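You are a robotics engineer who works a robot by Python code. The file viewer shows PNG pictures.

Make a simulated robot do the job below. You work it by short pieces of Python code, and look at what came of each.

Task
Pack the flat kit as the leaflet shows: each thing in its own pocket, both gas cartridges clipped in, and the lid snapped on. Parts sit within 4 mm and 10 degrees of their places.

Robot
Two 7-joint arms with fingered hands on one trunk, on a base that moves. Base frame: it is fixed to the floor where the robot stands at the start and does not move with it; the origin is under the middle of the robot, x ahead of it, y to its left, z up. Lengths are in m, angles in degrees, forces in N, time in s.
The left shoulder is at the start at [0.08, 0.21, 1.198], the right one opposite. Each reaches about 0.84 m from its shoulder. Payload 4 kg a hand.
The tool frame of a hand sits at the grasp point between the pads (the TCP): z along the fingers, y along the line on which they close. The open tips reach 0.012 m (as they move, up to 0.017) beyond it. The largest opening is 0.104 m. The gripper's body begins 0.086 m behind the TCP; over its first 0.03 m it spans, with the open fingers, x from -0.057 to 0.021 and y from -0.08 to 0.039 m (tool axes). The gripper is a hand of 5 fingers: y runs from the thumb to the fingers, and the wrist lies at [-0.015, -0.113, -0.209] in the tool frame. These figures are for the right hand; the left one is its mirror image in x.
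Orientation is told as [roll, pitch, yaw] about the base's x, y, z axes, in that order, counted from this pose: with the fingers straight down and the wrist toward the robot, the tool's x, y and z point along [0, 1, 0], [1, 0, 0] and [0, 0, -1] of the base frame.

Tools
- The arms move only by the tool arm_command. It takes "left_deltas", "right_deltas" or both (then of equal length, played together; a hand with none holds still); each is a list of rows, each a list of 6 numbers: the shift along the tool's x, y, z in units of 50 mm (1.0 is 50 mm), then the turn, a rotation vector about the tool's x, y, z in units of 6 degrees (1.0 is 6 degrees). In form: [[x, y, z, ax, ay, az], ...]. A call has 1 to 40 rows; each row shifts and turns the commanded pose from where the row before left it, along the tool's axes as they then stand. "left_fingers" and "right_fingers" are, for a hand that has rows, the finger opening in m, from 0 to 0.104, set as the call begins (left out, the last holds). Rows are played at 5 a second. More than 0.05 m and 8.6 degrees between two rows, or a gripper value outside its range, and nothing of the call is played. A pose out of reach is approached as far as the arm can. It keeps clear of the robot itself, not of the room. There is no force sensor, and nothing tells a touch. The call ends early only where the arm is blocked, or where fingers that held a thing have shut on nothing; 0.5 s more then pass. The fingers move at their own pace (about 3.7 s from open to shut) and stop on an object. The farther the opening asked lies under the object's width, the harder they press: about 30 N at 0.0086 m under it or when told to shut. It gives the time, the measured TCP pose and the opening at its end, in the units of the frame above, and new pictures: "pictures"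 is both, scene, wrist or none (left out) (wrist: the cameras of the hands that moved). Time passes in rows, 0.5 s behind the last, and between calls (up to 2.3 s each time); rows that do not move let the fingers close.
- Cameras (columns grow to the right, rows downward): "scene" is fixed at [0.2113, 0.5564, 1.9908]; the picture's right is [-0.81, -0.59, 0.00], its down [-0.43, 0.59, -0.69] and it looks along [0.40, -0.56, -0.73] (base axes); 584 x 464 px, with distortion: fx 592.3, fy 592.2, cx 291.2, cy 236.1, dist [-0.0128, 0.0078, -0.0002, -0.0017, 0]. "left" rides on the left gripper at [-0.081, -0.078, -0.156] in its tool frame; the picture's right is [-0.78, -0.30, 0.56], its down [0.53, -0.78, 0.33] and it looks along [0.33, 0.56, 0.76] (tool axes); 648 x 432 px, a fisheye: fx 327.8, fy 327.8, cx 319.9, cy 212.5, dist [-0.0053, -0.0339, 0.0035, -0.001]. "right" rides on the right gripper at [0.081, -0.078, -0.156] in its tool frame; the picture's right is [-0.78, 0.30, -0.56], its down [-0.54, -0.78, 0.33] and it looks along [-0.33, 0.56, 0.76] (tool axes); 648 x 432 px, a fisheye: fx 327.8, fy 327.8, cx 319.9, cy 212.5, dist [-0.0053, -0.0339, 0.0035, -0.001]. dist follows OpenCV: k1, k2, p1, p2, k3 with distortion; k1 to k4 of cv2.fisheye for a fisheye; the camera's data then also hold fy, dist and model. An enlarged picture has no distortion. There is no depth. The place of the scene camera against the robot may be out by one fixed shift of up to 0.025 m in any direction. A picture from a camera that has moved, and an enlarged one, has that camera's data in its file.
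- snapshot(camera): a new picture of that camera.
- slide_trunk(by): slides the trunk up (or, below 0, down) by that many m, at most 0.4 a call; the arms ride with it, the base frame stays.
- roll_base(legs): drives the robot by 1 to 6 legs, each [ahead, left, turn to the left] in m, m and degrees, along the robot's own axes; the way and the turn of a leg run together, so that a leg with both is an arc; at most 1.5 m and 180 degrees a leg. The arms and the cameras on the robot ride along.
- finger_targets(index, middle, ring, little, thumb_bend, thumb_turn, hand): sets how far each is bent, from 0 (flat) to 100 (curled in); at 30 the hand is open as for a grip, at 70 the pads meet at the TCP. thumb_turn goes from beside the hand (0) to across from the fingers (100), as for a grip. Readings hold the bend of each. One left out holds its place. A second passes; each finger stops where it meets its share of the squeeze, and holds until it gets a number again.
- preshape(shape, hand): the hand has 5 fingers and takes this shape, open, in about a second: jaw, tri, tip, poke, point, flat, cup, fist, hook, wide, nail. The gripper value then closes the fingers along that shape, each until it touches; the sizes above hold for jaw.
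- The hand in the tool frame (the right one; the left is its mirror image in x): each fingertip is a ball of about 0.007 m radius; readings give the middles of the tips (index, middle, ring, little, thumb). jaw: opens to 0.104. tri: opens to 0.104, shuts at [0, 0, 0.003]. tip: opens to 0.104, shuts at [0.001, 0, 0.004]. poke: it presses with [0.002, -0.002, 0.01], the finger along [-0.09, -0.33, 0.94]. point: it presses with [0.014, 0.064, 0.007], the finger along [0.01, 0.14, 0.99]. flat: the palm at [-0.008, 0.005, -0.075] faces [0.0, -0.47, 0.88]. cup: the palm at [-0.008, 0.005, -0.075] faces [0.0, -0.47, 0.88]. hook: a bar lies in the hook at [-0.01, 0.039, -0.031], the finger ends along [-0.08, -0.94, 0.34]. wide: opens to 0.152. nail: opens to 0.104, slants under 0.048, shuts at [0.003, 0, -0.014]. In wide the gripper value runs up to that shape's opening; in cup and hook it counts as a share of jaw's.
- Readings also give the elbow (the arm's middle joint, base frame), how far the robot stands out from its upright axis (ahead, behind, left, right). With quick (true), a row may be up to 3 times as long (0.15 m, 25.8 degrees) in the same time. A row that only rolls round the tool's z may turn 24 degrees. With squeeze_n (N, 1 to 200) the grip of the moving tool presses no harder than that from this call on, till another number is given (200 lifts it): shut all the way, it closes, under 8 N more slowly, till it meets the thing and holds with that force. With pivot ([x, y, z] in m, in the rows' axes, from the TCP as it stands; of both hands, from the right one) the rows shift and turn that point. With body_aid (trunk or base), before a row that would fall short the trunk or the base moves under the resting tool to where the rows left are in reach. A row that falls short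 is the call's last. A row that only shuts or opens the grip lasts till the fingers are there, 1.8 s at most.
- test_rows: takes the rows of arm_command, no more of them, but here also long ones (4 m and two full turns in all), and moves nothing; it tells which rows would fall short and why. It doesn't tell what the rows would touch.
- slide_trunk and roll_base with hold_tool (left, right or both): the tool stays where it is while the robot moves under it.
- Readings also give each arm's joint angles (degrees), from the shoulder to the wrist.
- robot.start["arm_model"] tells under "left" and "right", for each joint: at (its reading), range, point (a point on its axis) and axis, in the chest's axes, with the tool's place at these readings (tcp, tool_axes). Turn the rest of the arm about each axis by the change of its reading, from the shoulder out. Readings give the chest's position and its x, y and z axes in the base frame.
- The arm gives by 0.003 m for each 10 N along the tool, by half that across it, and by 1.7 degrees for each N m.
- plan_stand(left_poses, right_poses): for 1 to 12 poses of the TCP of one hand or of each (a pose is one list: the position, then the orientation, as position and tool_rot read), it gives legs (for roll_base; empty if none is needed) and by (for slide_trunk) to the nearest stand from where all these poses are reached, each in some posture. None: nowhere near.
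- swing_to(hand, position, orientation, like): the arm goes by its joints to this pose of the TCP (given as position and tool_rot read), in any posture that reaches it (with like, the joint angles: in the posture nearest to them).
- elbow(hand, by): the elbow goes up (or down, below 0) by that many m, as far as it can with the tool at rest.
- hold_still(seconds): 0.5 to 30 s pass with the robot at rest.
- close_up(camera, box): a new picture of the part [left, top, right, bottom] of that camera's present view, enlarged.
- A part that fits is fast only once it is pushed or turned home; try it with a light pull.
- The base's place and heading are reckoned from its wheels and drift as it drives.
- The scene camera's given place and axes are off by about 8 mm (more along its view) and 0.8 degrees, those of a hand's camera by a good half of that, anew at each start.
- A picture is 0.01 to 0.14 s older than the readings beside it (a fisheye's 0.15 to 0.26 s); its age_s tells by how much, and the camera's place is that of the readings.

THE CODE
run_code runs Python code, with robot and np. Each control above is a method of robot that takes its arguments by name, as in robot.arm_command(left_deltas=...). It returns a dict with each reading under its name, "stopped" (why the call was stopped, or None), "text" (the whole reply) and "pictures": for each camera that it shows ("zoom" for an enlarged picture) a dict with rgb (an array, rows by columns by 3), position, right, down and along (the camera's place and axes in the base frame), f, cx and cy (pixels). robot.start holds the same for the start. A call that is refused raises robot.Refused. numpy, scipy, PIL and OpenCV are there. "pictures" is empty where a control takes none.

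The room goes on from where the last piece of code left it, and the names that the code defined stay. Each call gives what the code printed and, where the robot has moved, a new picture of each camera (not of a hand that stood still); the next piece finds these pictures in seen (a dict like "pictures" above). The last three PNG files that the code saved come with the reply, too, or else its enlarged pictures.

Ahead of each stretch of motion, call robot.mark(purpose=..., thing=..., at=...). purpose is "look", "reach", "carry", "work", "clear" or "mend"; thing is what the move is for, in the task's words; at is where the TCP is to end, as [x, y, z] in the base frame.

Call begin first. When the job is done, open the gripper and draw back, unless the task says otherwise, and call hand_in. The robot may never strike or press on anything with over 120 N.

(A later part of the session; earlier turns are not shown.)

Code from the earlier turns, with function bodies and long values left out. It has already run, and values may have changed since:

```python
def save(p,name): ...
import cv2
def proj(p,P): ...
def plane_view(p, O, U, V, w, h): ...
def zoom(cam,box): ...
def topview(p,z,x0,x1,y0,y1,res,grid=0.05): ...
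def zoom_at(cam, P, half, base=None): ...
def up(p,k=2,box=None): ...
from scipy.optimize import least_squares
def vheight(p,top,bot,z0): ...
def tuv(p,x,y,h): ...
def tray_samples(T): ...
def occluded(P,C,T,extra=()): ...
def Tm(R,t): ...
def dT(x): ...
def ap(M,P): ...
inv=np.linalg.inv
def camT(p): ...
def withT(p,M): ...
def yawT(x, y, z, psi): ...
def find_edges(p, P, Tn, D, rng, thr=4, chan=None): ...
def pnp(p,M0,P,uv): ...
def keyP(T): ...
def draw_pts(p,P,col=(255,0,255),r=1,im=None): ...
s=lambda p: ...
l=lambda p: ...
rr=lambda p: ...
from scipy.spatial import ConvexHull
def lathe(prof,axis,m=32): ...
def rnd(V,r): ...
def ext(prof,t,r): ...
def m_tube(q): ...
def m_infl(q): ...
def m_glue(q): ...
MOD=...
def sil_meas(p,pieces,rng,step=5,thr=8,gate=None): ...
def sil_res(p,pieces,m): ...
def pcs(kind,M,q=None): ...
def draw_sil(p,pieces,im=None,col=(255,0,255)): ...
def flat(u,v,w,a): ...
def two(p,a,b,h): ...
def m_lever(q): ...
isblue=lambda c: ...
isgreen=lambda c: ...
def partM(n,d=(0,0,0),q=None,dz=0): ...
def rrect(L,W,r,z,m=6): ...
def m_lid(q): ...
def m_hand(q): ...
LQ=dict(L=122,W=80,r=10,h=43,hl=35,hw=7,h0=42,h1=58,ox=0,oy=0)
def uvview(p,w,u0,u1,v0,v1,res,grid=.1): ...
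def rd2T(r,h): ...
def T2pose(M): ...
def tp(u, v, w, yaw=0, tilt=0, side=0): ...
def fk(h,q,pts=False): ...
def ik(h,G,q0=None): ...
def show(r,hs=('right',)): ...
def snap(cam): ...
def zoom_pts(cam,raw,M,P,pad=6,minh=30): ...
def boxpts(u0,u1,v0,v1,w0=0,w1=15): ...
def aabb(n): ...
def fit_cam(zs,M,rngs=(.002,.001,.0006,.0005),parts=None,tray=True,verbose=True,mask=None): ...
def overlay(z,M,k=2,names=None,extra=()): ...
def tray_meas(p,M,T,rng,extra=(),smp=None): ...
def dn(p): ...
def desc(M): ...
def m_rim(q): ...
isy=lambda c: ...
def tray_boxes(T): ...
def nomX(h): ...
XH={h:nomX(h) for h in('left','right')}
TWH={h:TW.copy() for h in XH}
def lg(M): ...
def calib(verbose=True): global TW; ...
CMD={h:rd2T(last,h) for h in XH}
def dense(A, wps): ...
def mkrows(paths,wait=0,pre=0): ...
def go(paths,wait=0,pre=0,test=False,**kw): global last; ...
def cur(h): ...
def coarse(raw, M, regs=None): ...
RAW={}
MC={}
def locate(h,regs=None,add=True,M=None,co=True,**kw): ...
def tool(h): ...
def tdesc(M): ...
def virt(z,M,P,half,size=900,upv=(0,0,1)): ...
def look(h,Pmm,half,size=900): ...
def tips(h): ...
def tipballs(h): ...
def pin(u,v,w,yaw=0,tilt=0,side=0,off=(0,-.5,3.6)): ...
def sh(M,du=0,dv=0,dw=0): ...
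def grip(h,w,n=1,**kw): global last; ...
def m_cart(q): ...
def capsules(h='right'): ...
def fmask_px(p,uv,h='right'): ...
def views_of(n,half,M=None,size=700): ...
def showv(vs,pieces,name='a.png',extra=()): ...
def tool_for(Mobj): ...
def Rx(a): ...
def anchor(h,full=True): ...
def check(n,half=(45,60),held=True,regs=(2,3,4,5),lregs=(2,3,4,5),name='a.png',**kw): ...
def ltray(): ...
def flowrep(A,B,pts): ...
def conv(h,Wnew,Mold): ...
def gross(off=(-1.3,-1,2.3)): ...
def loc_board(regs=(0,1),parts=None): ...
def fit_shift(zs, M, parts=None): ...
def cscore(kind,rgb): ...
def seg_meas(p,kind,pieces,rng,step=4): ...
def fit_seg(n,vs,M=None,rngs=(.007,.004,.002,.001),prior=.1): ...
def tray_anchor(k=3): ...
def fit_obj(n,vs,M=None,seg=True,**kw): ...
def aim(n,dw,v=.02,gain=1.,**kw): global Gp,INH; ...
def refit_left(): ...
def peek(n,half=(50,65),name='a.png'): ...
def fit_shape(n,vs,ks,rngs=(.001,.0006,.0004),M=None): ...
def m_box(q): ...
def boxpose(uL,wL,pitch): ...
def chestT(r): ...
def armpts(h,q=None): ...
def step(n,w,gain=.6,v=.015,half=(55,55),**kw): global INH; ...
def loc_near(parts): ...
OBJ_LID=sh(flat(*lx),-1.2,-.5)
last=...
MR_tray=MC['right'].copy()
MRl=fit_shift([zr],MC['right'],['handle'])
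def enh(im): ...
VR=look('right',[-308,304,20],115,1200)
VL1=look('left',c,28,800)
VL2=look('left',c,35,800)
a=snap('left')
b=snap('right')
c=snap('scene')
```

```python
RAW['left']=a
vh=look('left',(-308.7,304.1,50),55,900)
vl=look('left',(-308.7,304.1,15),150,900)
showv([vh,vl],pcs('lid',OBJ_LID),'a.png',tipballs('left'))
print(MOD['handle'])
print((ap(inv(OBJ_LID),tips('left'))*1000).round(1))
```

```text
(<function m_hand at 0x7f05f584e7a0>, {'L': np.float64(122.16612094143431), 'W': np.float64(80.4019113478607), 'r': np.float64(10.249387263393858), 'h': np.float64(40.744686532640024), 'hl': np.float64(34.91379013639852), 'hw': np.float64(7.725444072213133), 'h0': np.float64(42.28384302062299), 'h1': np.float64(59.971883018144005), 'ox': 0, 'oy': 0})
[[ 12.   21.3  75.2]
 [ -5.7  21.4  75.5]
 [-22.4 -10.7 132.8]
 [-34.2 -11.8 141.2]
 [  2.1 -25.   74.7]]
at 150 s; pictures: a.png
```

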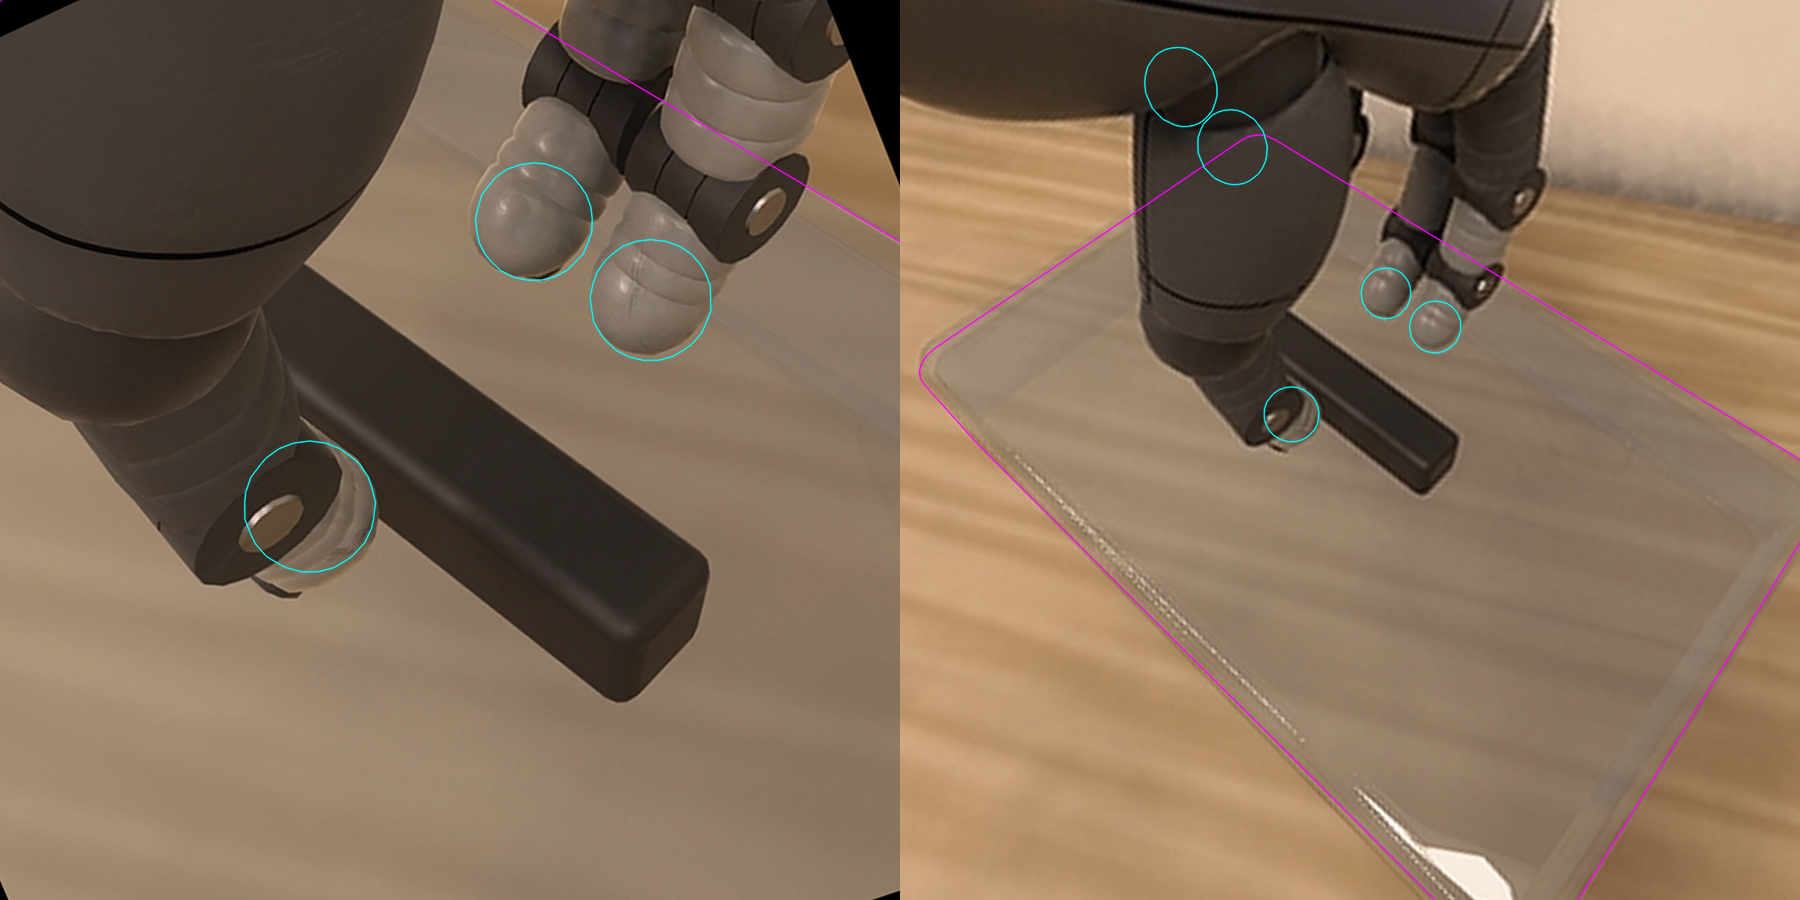

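```python
L,W=LQ['L'],LQ['W']
cs=[(-L,-W),(L,-W),(L,W),(-L,W)]
vsC=[look('left',ap(OBJ_LID,np.array([x*.95,y*.93,20])/1000)*1000,42,600) for x,y in cs[:3]]
ims=[draw_sil(v,pcs('lid',OBJ_LID),enh(v['rgb'])) for v in vsC]
save(np.vstack([np.hstack([enh(v['rgb']) for v in vsC]),np.hstack(ims)]),'a.png')
```

```text
at 150 s; pictures: a.png
```

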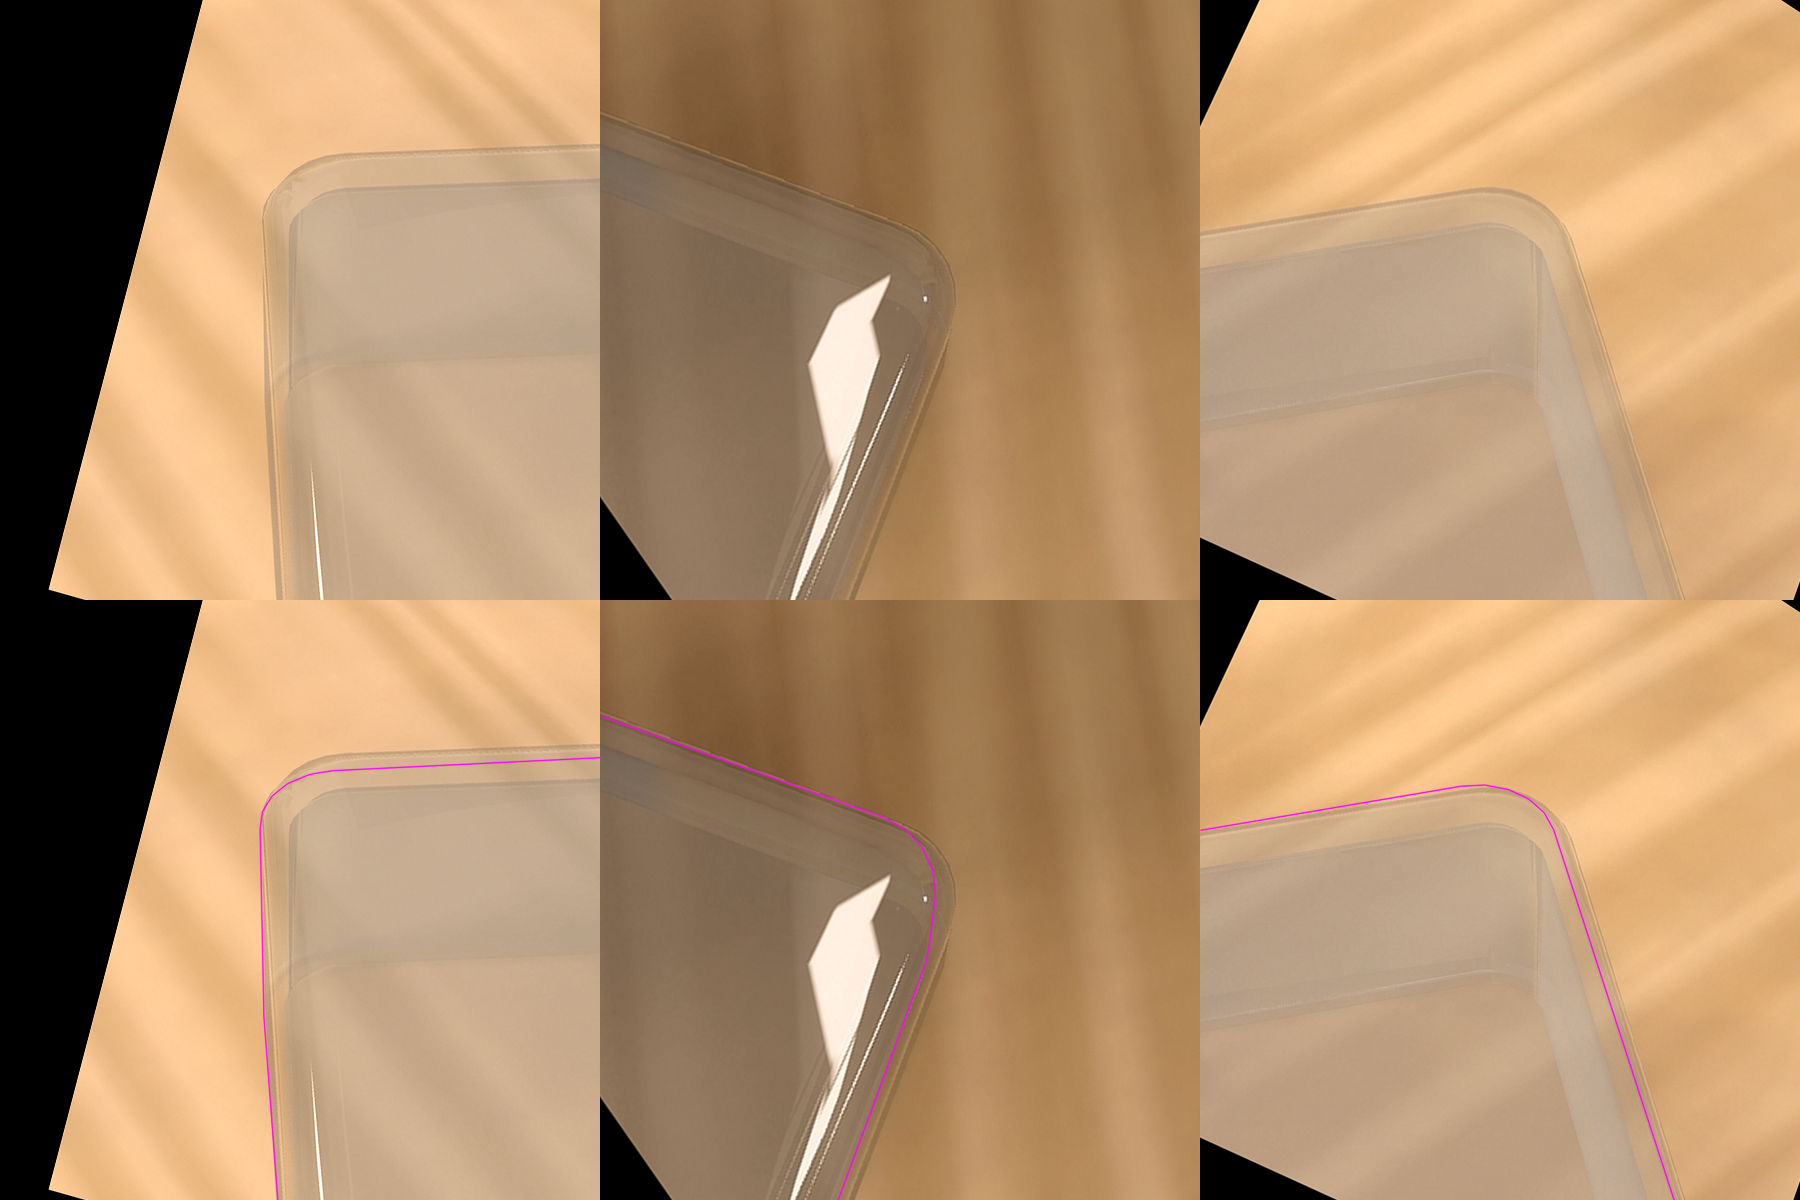

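```python
Mc0=MC['left'].copy()
def rays(v,uv):
    uv=np.array(uv,float);d=v['along']+(uv[:,:1]-v['cx'])/v['f']*v['right']+(uv[:,1:]-v['cy'])/v['f']*v['down'];return d/np.linalg.norm(d,axis=1)[:,None]
man=[(0,[(345,153.5),(590,145),(263,225),(265,400),(275,590),(292,169)]),(1,[(5,113),(280,217),(346,350),(252,590),(343,257)]),(2,[(5,233),(265,189.5),(372,243),(481,590),(335,199)])]
def sd(p,V,pts):
    q=proj(p,V);h=ConvexHull(q);return (np.array(pts,float)@h.equations[:,:2].T+h.equations[:,2]).max(1)
sc=np.array([1000]*3+[57.3]*3)
def res(x):
    M=OBJ_LID@dT(x/sc)
    return np.concatenate([sd(vsC[i],pcs('lid',M)[0],p) for i,p in man]+[x*.05])
r=least_squares(res,np.zeros(6));print(r.x.round(2),r.fun.round(1))
M1=OBJ_LID@dT(r.x/sc)
ims=[draw_sil(v,pcs('lid',M1),enh(v['rgb'])) for v in vsC]
im2=draw_sil(vh,pcs('handle',M1));im2=draw_sil(vh,pcs('handle',OBJ_LID),im2,(0,255,0))
save(np.hstack(ims),'a.png');save(im2,'b.png')
print(desc(M1))
print((ap(inv(M1),tips('left'))*1000).round(1))
```

```text
[ 0.43 -1.11  2.01 -0.04  0.14 -0.74] [ 1.4  0.4 -0.8  0.4  1.7 -1.7  0.  -1.4  1.8 -3.8  1.5 -1.1  1.3  0.2  0.3 -0.5  0.  -0.1  0.1 -0.   0.  -0. ]
(array([-308.85,  302.91,   -3.98]), array([ -0.04,   0.14, -29.38]))
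[[ 11.1  22.5  73.2]
 [ -6.6  22.4  73.5]
 [-23.  -10.  130.7]
 [-34.8 -11.2 139.1]
 [  1.8 -23.9  72.7]]
at 150 s; pictures: a.png, b.png
```

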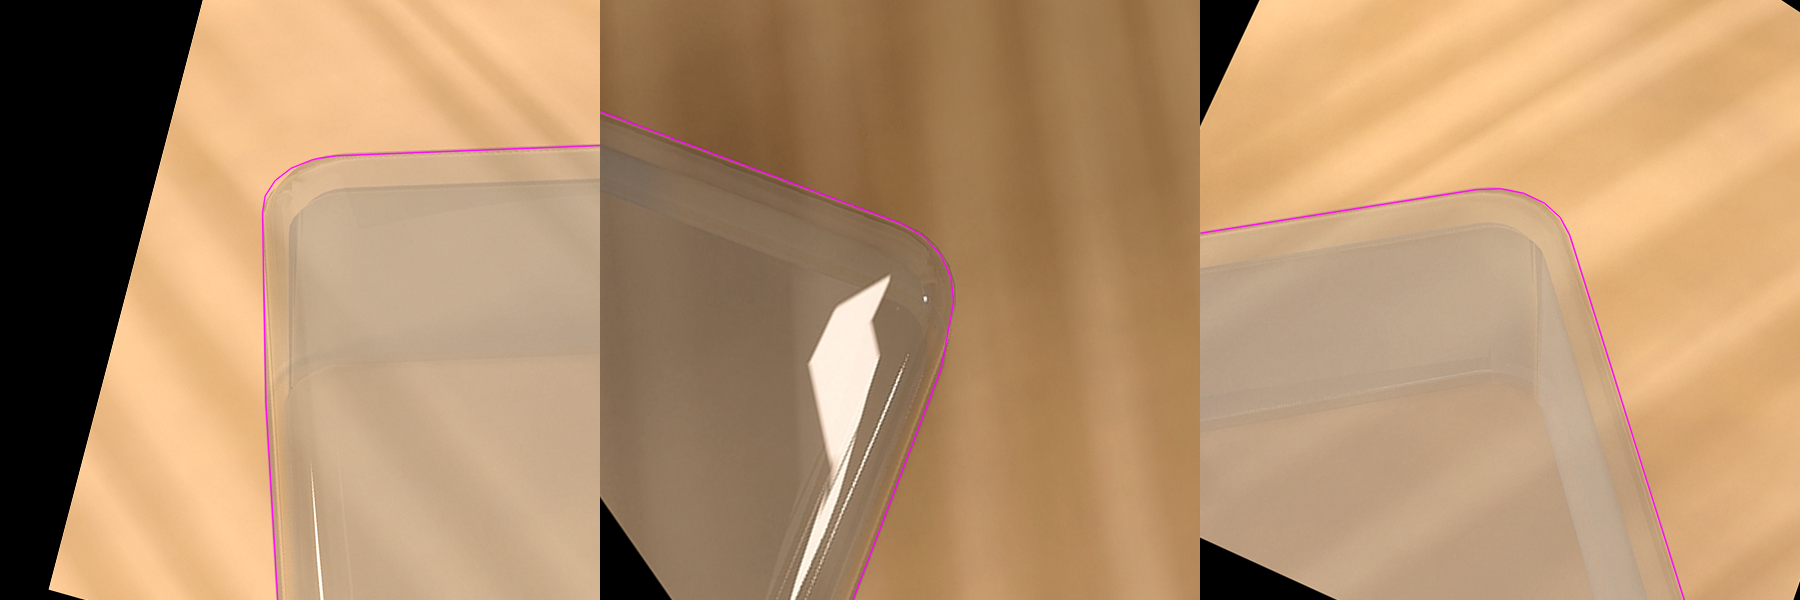

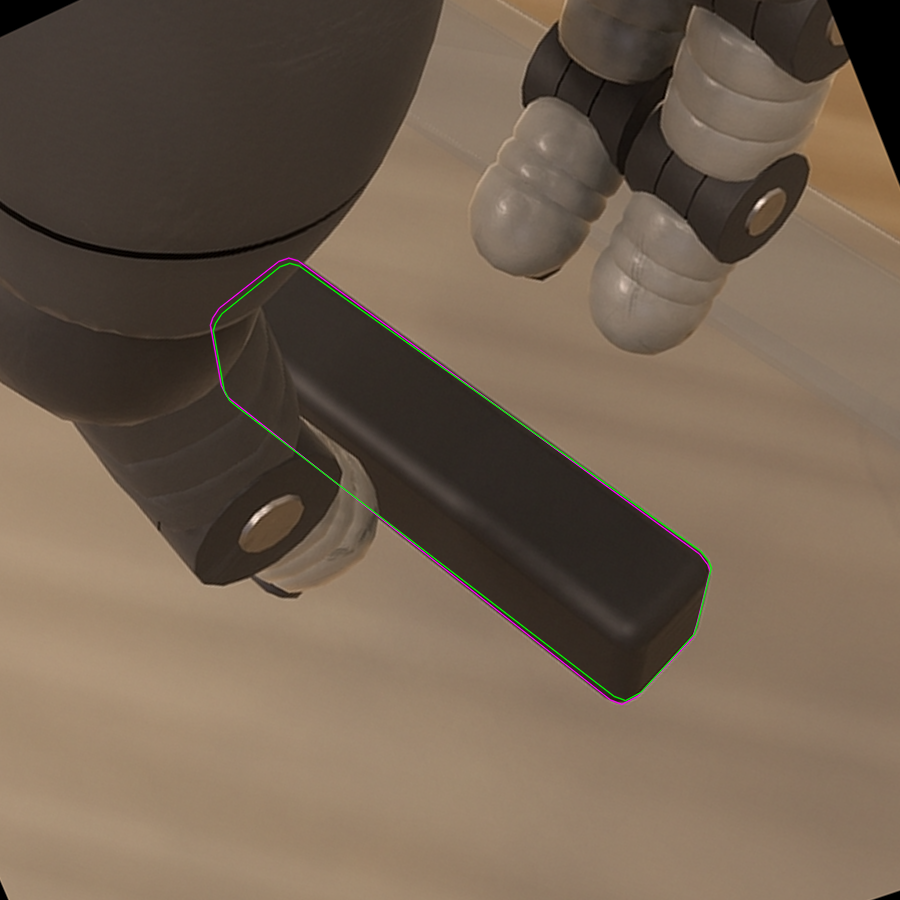

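```python
MC['left']=OBJ_LID@inv(M1)@MC['left']
TWH_left_before=TWH['left'].copy()
anchor('left',full=False)
T0=cur('left');print(tdesc(T0),tdesc(tool('left')))
d=OBJ_LID[:3,:3]@np.array([-2.0,0.7,-20.8])
T1=sh(T0,*d)
robot.mark(purpose='reach',thing='lid',at=(TWH['left']@T1)[:3,3].round(4).tolist())
go({'left':[(T1,.04,0)]})
grip('left',0.0,squeeze_n=25)
print(last['left_width'],last['left_fingertips'])
```

```text
(array([-307.15,  302.55,   70.81]), array([  2. ,   0. , -28.6])) (array([-307.15,  302.55,   70.81]), array([  1.82,  -0.51, -28.88]))
t 150.7 stopped None
left uvw [-308.8  304.7   53.9] tilt,side,yaw [  2.18  -0.13 -28.66] w 0.032 tri bend [57.0, 58.0, 95.0, 96.0, 58.0, 100.0] q [25.4, 55.7, 14.4, 30.1, 21.2, -61.6, -59.3]
   tips [[-8.9, 23.0, 4.4], [8.8, 22.8, 4.0], [24.6, -7.8, -54.4], [36.3, -8.8, -62.9], [0.2, -23.4, 3.4]]
   meas-cmd (tool axes, mm/mrad) [ 0.4 -1.2 -2.1 -4.  -1.1  2.9]
t 152.4 stopped None
left uvw [-308.3  304.6   53.8] tilt,side,yaw [  2.28  -0.13 -28.86] w 0.0092 tri bend [66.0, 67.0, 99.0, 100.0, 66.0, 100.0] q [25.4, 55.7, 14.4, 30.1, 21.3, -61.6, -59.3]
   tips [[-10.0, 11.6, 4.3], [10.9, 11.1, 4.4], [24.4, -7.1, -60.7], [36.5, -6.7, -66.7], [0.1, -12.9, 3.0]]
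0.0092 [[-0.01, 0.0116, 0.0043], [0.0109, 0.0111, 0.0044], [0.0244, -0.0071, -0.0607], [0.0365, -0.0067, -0.0667], [0.0001, -0.0129, 0.003]]
at 152 s; pictures: scene, left
```

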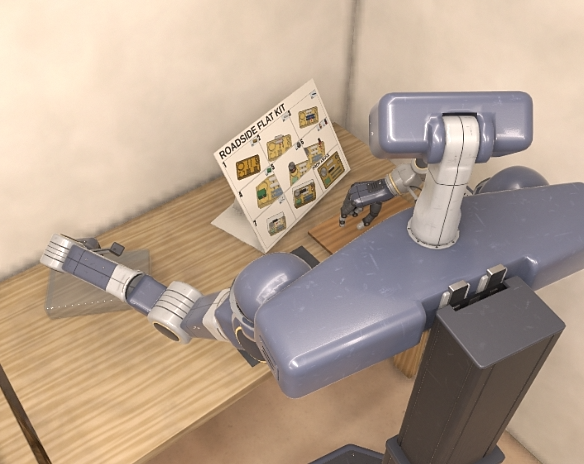

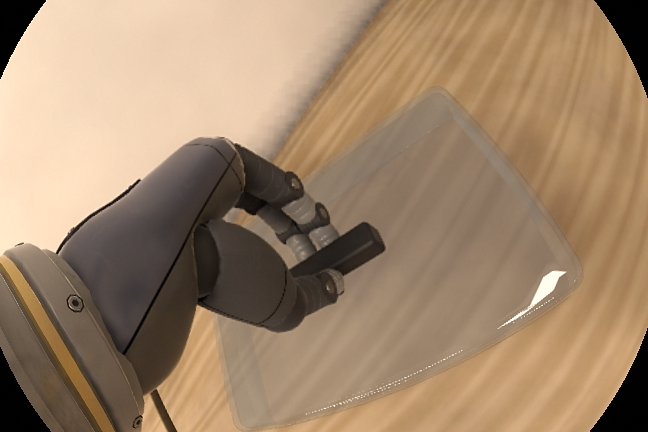

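```python
RAW['left']=snap('left');MC['left']=cur('left')@XH['left']
def lidviews(M,half=42,size=600):
    return [look('left',ap(M,np.array([x*.95,y*.93,20])/1000)*1000,half,size) for x,y in cs[:3]]
vsC=lidviews(OBJ_LID)
vh=look('left',ap(OBJ_LID,np.array([0,0,.052]))*1000,50,900)
ims=[draw_sil(v,pcs('lid',OBJ_LID),enh(v['rgb'])) for v in vsC]
save(np.vstack([np.hstack([enh(v['rgb']) for v in vsC]),np.hstack(ims)]),'a.png')
im2=draw_sil(vh,pcs('handle',OBJ_LID),enh(vh['rgb']));im2=draw_sil(vh,tipballs('left'),im2,(0,255,255))
RAW['right']=snap('right')
vr=look('right',ap(OBJ_LID,np.array([0,0,.052]))*1000,50,900)
im3=draw_sil(vr,pcs('handle',OBJ_LID),enh(vr['rgb']))
save(np.hstack([im2,im3]),'b.png')
```

```text
at 152 s; pictures: a.png, b.png
```

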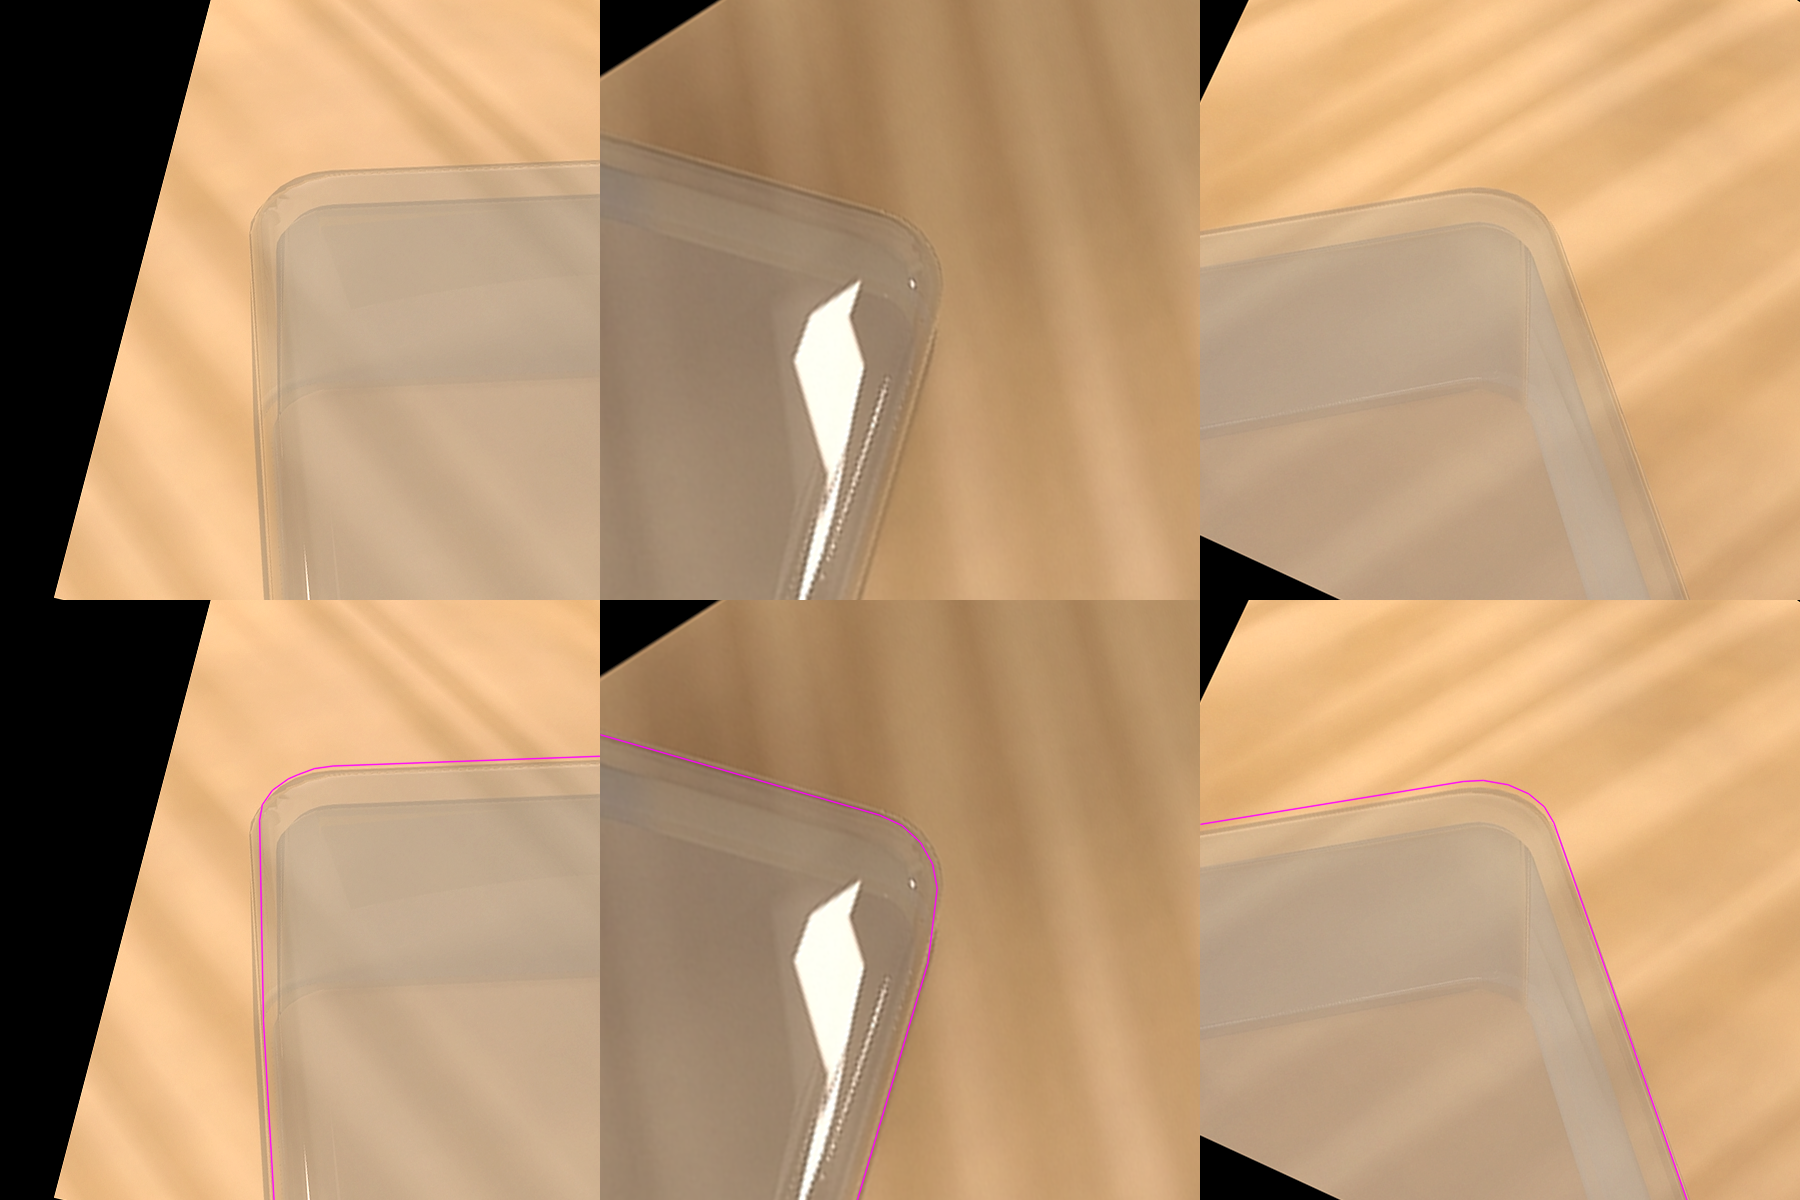

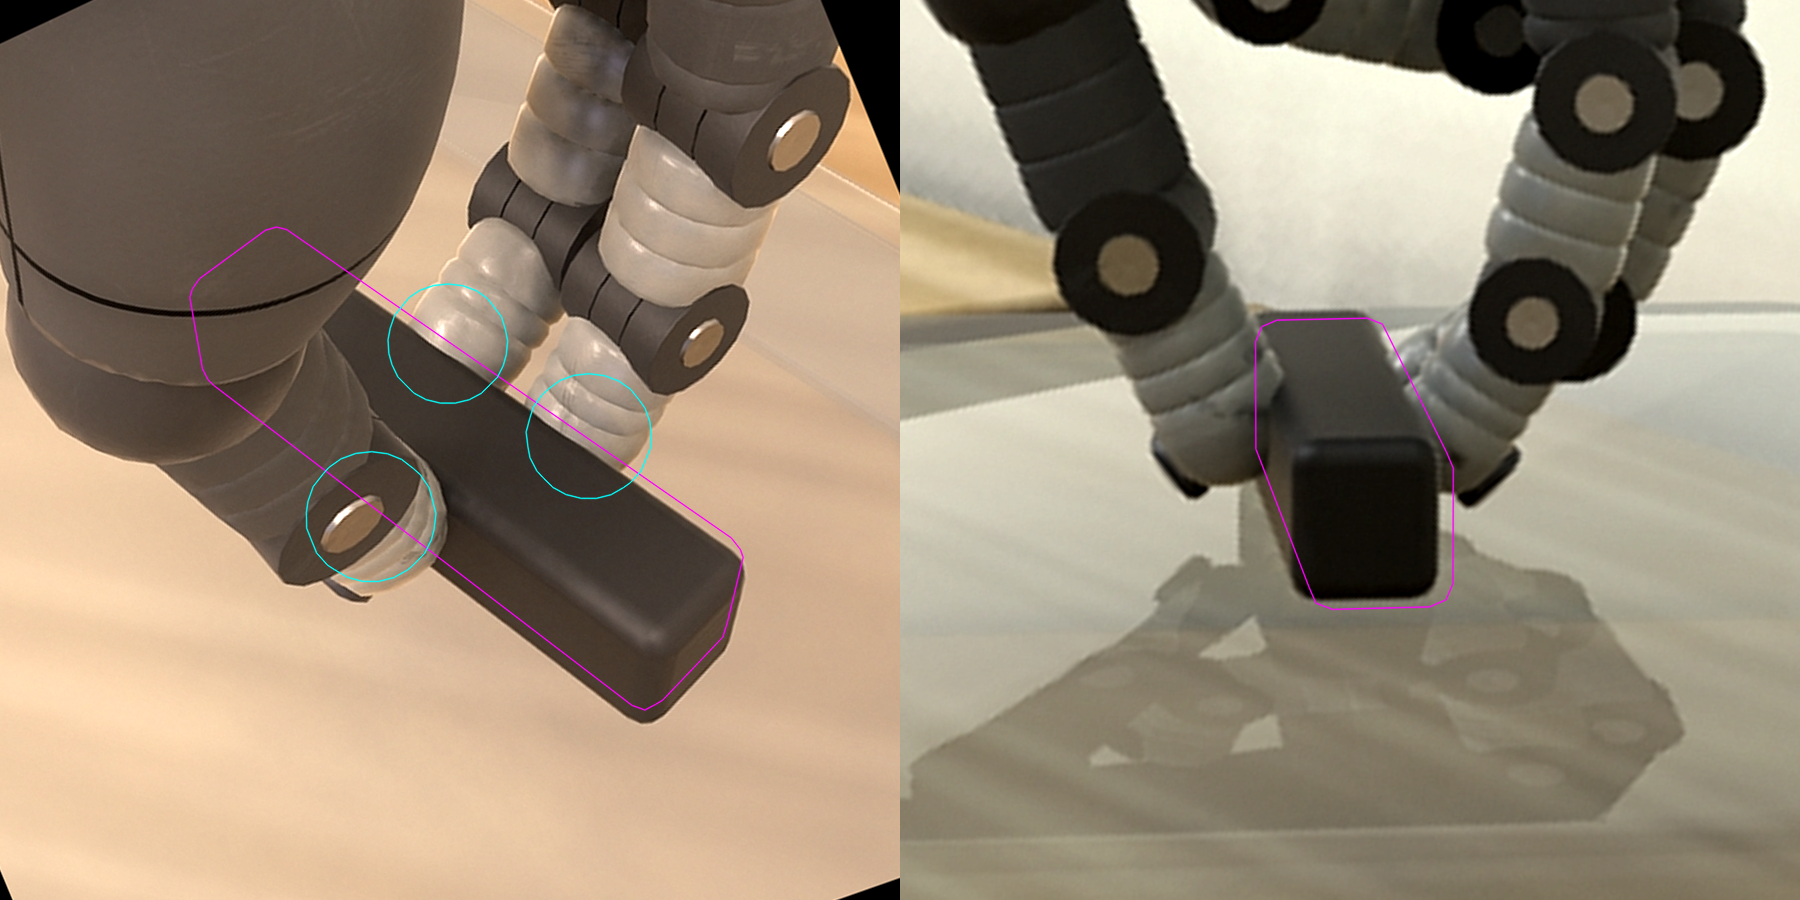

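```python
man=[(0,[(335,171),(590,160),(250.5,235),(253,420),(263,590),(280,186)]),(1,[(5,134),(280,209),(338,330),(265,590),(328,242)]),(2,[(5,232),(255,189),(355,238),(484,590),(320,198)])]
def res(x):
    M=OBJ_LID@dT(x/sc)
    return np.concatenate([sd(vsC[i],pcs('lid',M)[0],p) for i,p in man]+[x*.05])
r=least_squares(res,np.zeros(6));print(r.x.round(2),r.fun.round(1))
M1=OBJ_LID@dT(r.x/sc)
def ring(L,W,r,z,m=8):
    P=[]
    for (sx,sy),a0 in (((1,1),0),((-1,1),90),((-1,-1),180),((1,-1),270)):
        for a in np.radians(np.linspace(a0,a0+90,m)):P.append([sx*(L-r)+r*np.cos(a),sy*(W-r)+r*np.sin(a),z])
    return np.array(P)/1000
def densify(P,step=.004):
    Q=[]
    for a,b in zip(P,np.roll(P,-1,0)):
        n=max(1,int(np.linalg.norm(b-a)/step));Q+=[a+(b-a)*k/n for k in range(n)]
    return np.array(Q)
def draw_ring(p,P,im,col=(255,0,255),dash=False):
    P=densify(P);ok=(P-p['position'])@p['along']>.02;q=proj(p,P)
    for k in range(len(P)):
        k2=(k+1)%len(P)
        if dash and k%2:continue
        if ok[k] and ok[k2] and abs(q[[k,k2]]).max()<1e4:cv2.line(im,tuple(np.round(q[k]*16).astype(int).tolist()),tuple(np.round(q[k2]*16).astype(int).tolist()),col,1,cv2.LINE_AA,4)
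    return im
def clahe(im,clip=3.):
    lab=cv2.cvtColor(im,cv2.COLOR_RGB2LAB);lab[...,0]=cv2.createCLAHE(clip,(3,3)).apply(lab[...,0]);return cv2.cvtColor(lab,cv2.COLOR_LAB2RGB)
ims=[]
for v in vsC:
    im=clahe(v['rgb']);im=draw_sil(v,pcs('lid',M1),im);im=draw_ring(v,ap(M1,ring(L,W,10,0)),im,(0,255,0),True);ims.append(im)
save(np.vstack([np.hstack([clahe(v['rgb']) for v in vsC]),np.hstack(ims)]),'a.png')
save(draw_sil(vh,pcs('handle',M1),enh(vh['rgb'])),'b.png')
LINH=inv(tool('left'))@M1
print(desc(LINH));print((ap(inv(M1),tips('left'))*1000).round(1))
```

```text
[ 0.36 -1.11 -0.72 -0.41 -0.15  0.2 ] [-0.2  2.3 -0.4 -0.2 -0.5 -2.3 -0.8  1.7  1.5 -0.6  1.7  0.   1.  -2.   0.1 -1.1  0.  -0.1 -0.  -0.  -0.   0. ]
(array([-0.26, -3.19, 56.64]), array([177.59,   0.14, 179.83]))
[[  9.9  12.5  52.9]
 [-11.   12.1  52.8]
 [-24.4  -8.8 117.1]
 [-36.5  -8.6 123.2]
 [ -0.3 -12.   53.2]]
at 152 s; pictures: a.png, b.png
```

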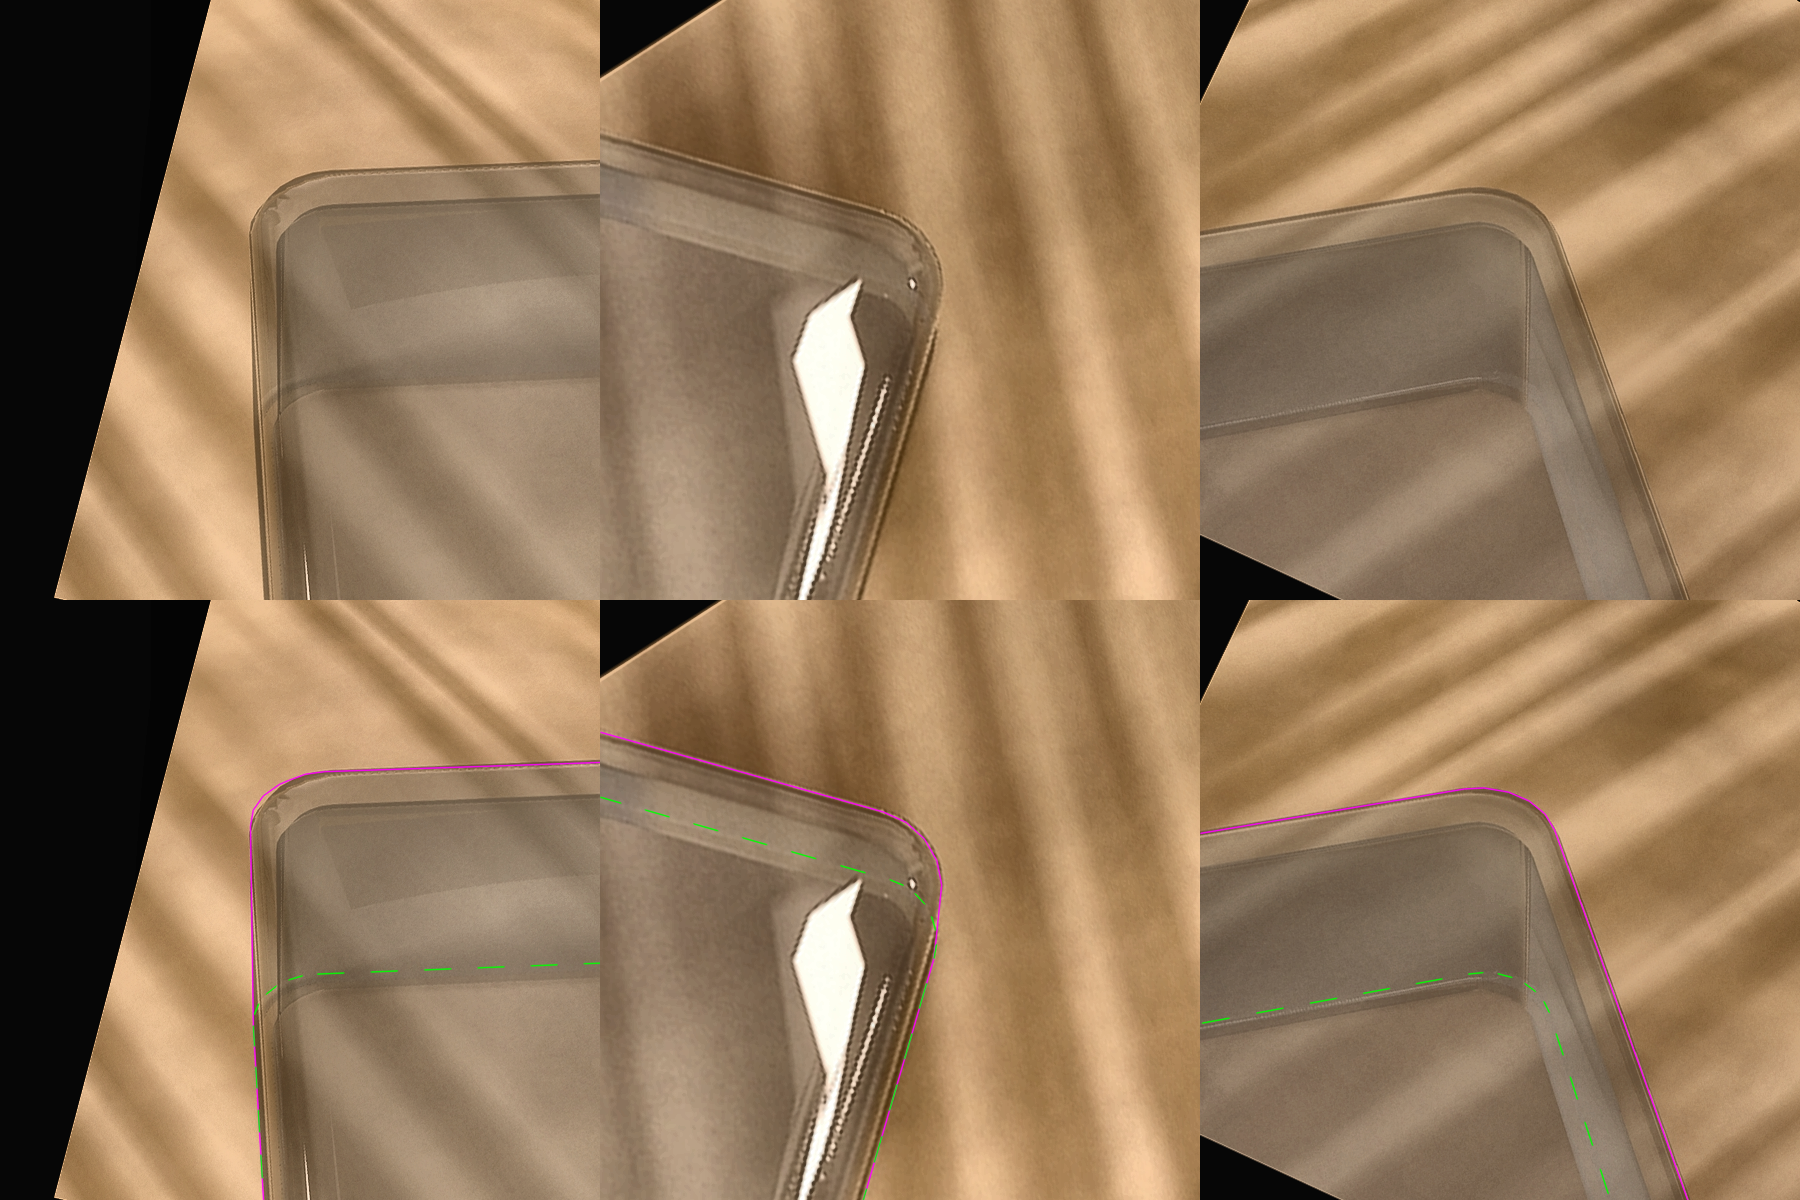

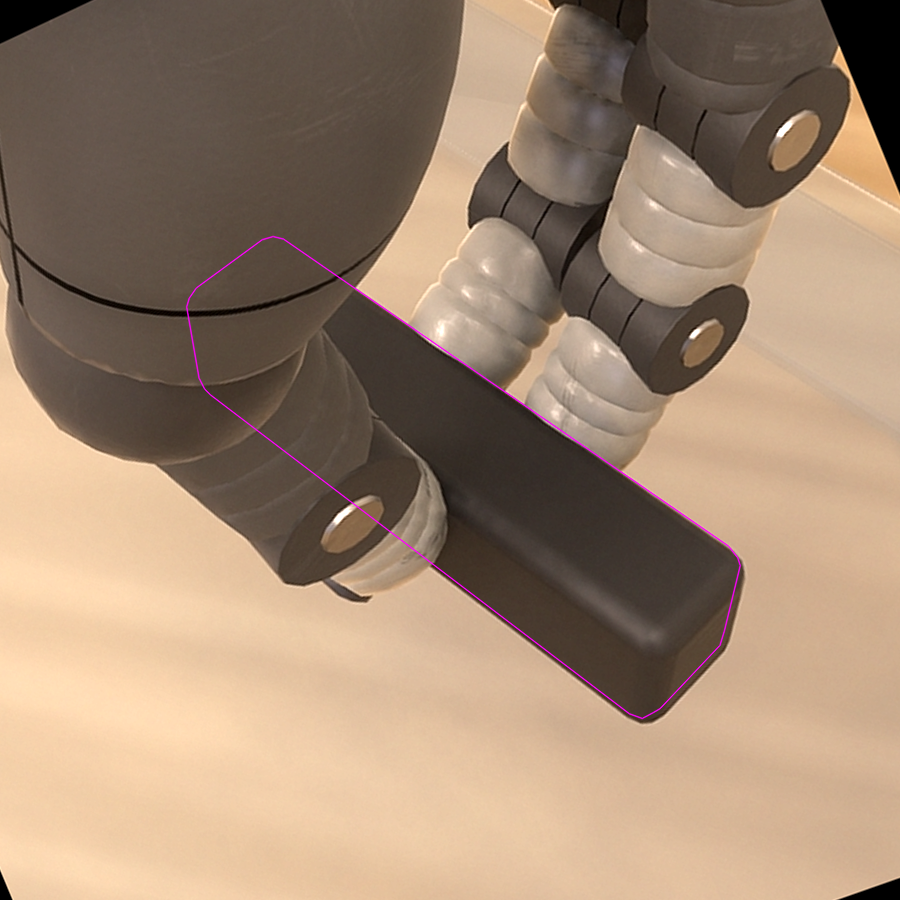

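```python
TWH_left_lid=TWH['left'].copy()
TWH['left']=TWH_left_before.copy()
def tool_lid(u,v,w,a=0):return flat(u/1000,v/1000,w/1000,a)@inv(LINH)
T0=cur('left');print(tdesc(T0))
P={'left':[(sh(T0,0,0,60),.09,.04),(tool_lid(-140,85,72,-10),.2,.1),(tool_lid(0,0,66,0),.16,.012),(tool_lid(0,0,50,0),.05,0)]}
go(P,test=True)
print(tdesc(tool_lid(0,0,50)))
rows,end=mkrows(P)
M=CMD['left'].copy()
for r_ in rows['left_deltas']:
    M=M@dT(np.array(r_)*([.05]*3+[np.radians(6)]*3));Ml=inv(TWH['left'])@M@LINH
    print(*desc(Ml),(ap(Ml,np.array([.122,.08,0]))*1000).round())
```

```text
(array([-310.12,  305.67,   54.7 ]), array([  2. ,   0. , -28.6]))
17 every row is in reach
left fingertips at the last pose, as now bent (base frame): [[0.769, -0.126, 0.93], [0.775, -0.106, 0.93], [0.757, -0.087, 0.994], [0.76, -0.076, 1.0], [0.748, -0.11, 0.93]]
(array([ -0.11,   0.8 , 106.73]), array([ 2.41,  0.15, -0.17]))
[-310.47  304.49    4.32] [ -0.41  -0.15 -28.43] [-165.  317.    4.]
[-310.44  304.44   20.95] [ -0.41  -0.15 -28.43] [-165.  317.   21.]
[-307.4   300.54   42.17] [ -0.4   -0.14 -28.1 ] [-162.  314.   42.]
[-291.98  280.69   59.09] [ -0.37  -0.12 -26.43] [-147.  298.   59.]
[-267.79  249.54   61.49] [ -0.31  -0.1  -23.82] [-124.  273.   61.]
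[-243.43  218.17   63.49] [ -0.26  -0.07 -21.18] [-101.  249.   63.]
[-219.06  186.8    65.5 ] [ -0.2   -0.05 -18.55] [-78. 224.  65.]
[-194.69  155.45   67.49] [ -0.14  -0.03 -15.92] [-55. 199.  67.]
[-169.71  125.87   69.08] [ -0.08  -0.02 -13.35] [-33. 176.  69.]
[-143.83   99.35   69.95] [ -0.04  -0.01 -10.92] [ -9. 155.  70.]
[-117.25   75.93   70.15] [-0.02 -0.   -8.63] [ 15. 137.  70.]
[-90.23  55.63  69.71] [-0.   -0.   -6.49] [ 40. 121.  70.]
[-63.04  38.27  68.7 ] [-0.  -0.  -4.5] [ 65. 108.  69.]
[-35.83  21.75  67.54] [-0.   -0.   -2.56] [90. 96. 68.]
[-10.81   6.56  66.46] [-0.   -0.   -0.77] [112.  85.  66.]
[-0.1   0.06 56.32] [-0.   -0.   -0.01] [122.  80.  56.]
[ 0. -0. 50.] [-0.  0.  0.] [122.  80.  50.]
at 152 s; pictures: scene
```

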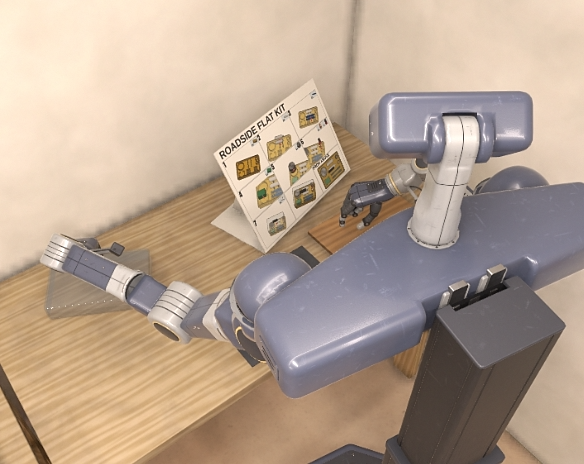

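```python
robot.mark(purpose='carry',thing='lid',at=(TWH['left']@tool_lid(0,0,8))[:3,3].round(4).tolist())
go(P)
MC['right']=MR_tray.copy()
```

```text
t 156.9 stopped None
left uvw [  1.    0.1 105.4] tilt,side,yaw [ 2.3   0.17 -0.35] w 0.009 tri bend [66.0, 67.0, 100.0, 100.0, 66.0, 100.0] q [-26.2, 8.3, -10.9, 110.3, -27.0, -90.6, 41.8]
   tips [[-8.0, 12.1, 3.7], [7.6, 11.7, 3.8], [24.5, -3.9, -64.4], [37.1, -6.1, -71.2], [-0.8, -13.3, 2.5]]
   meas-cmd (tool axes, mm/mrad) [ 1.7 -1.2 -0.9  0.7  1.   5. ]
at 157 s; pictures: scene, left
```

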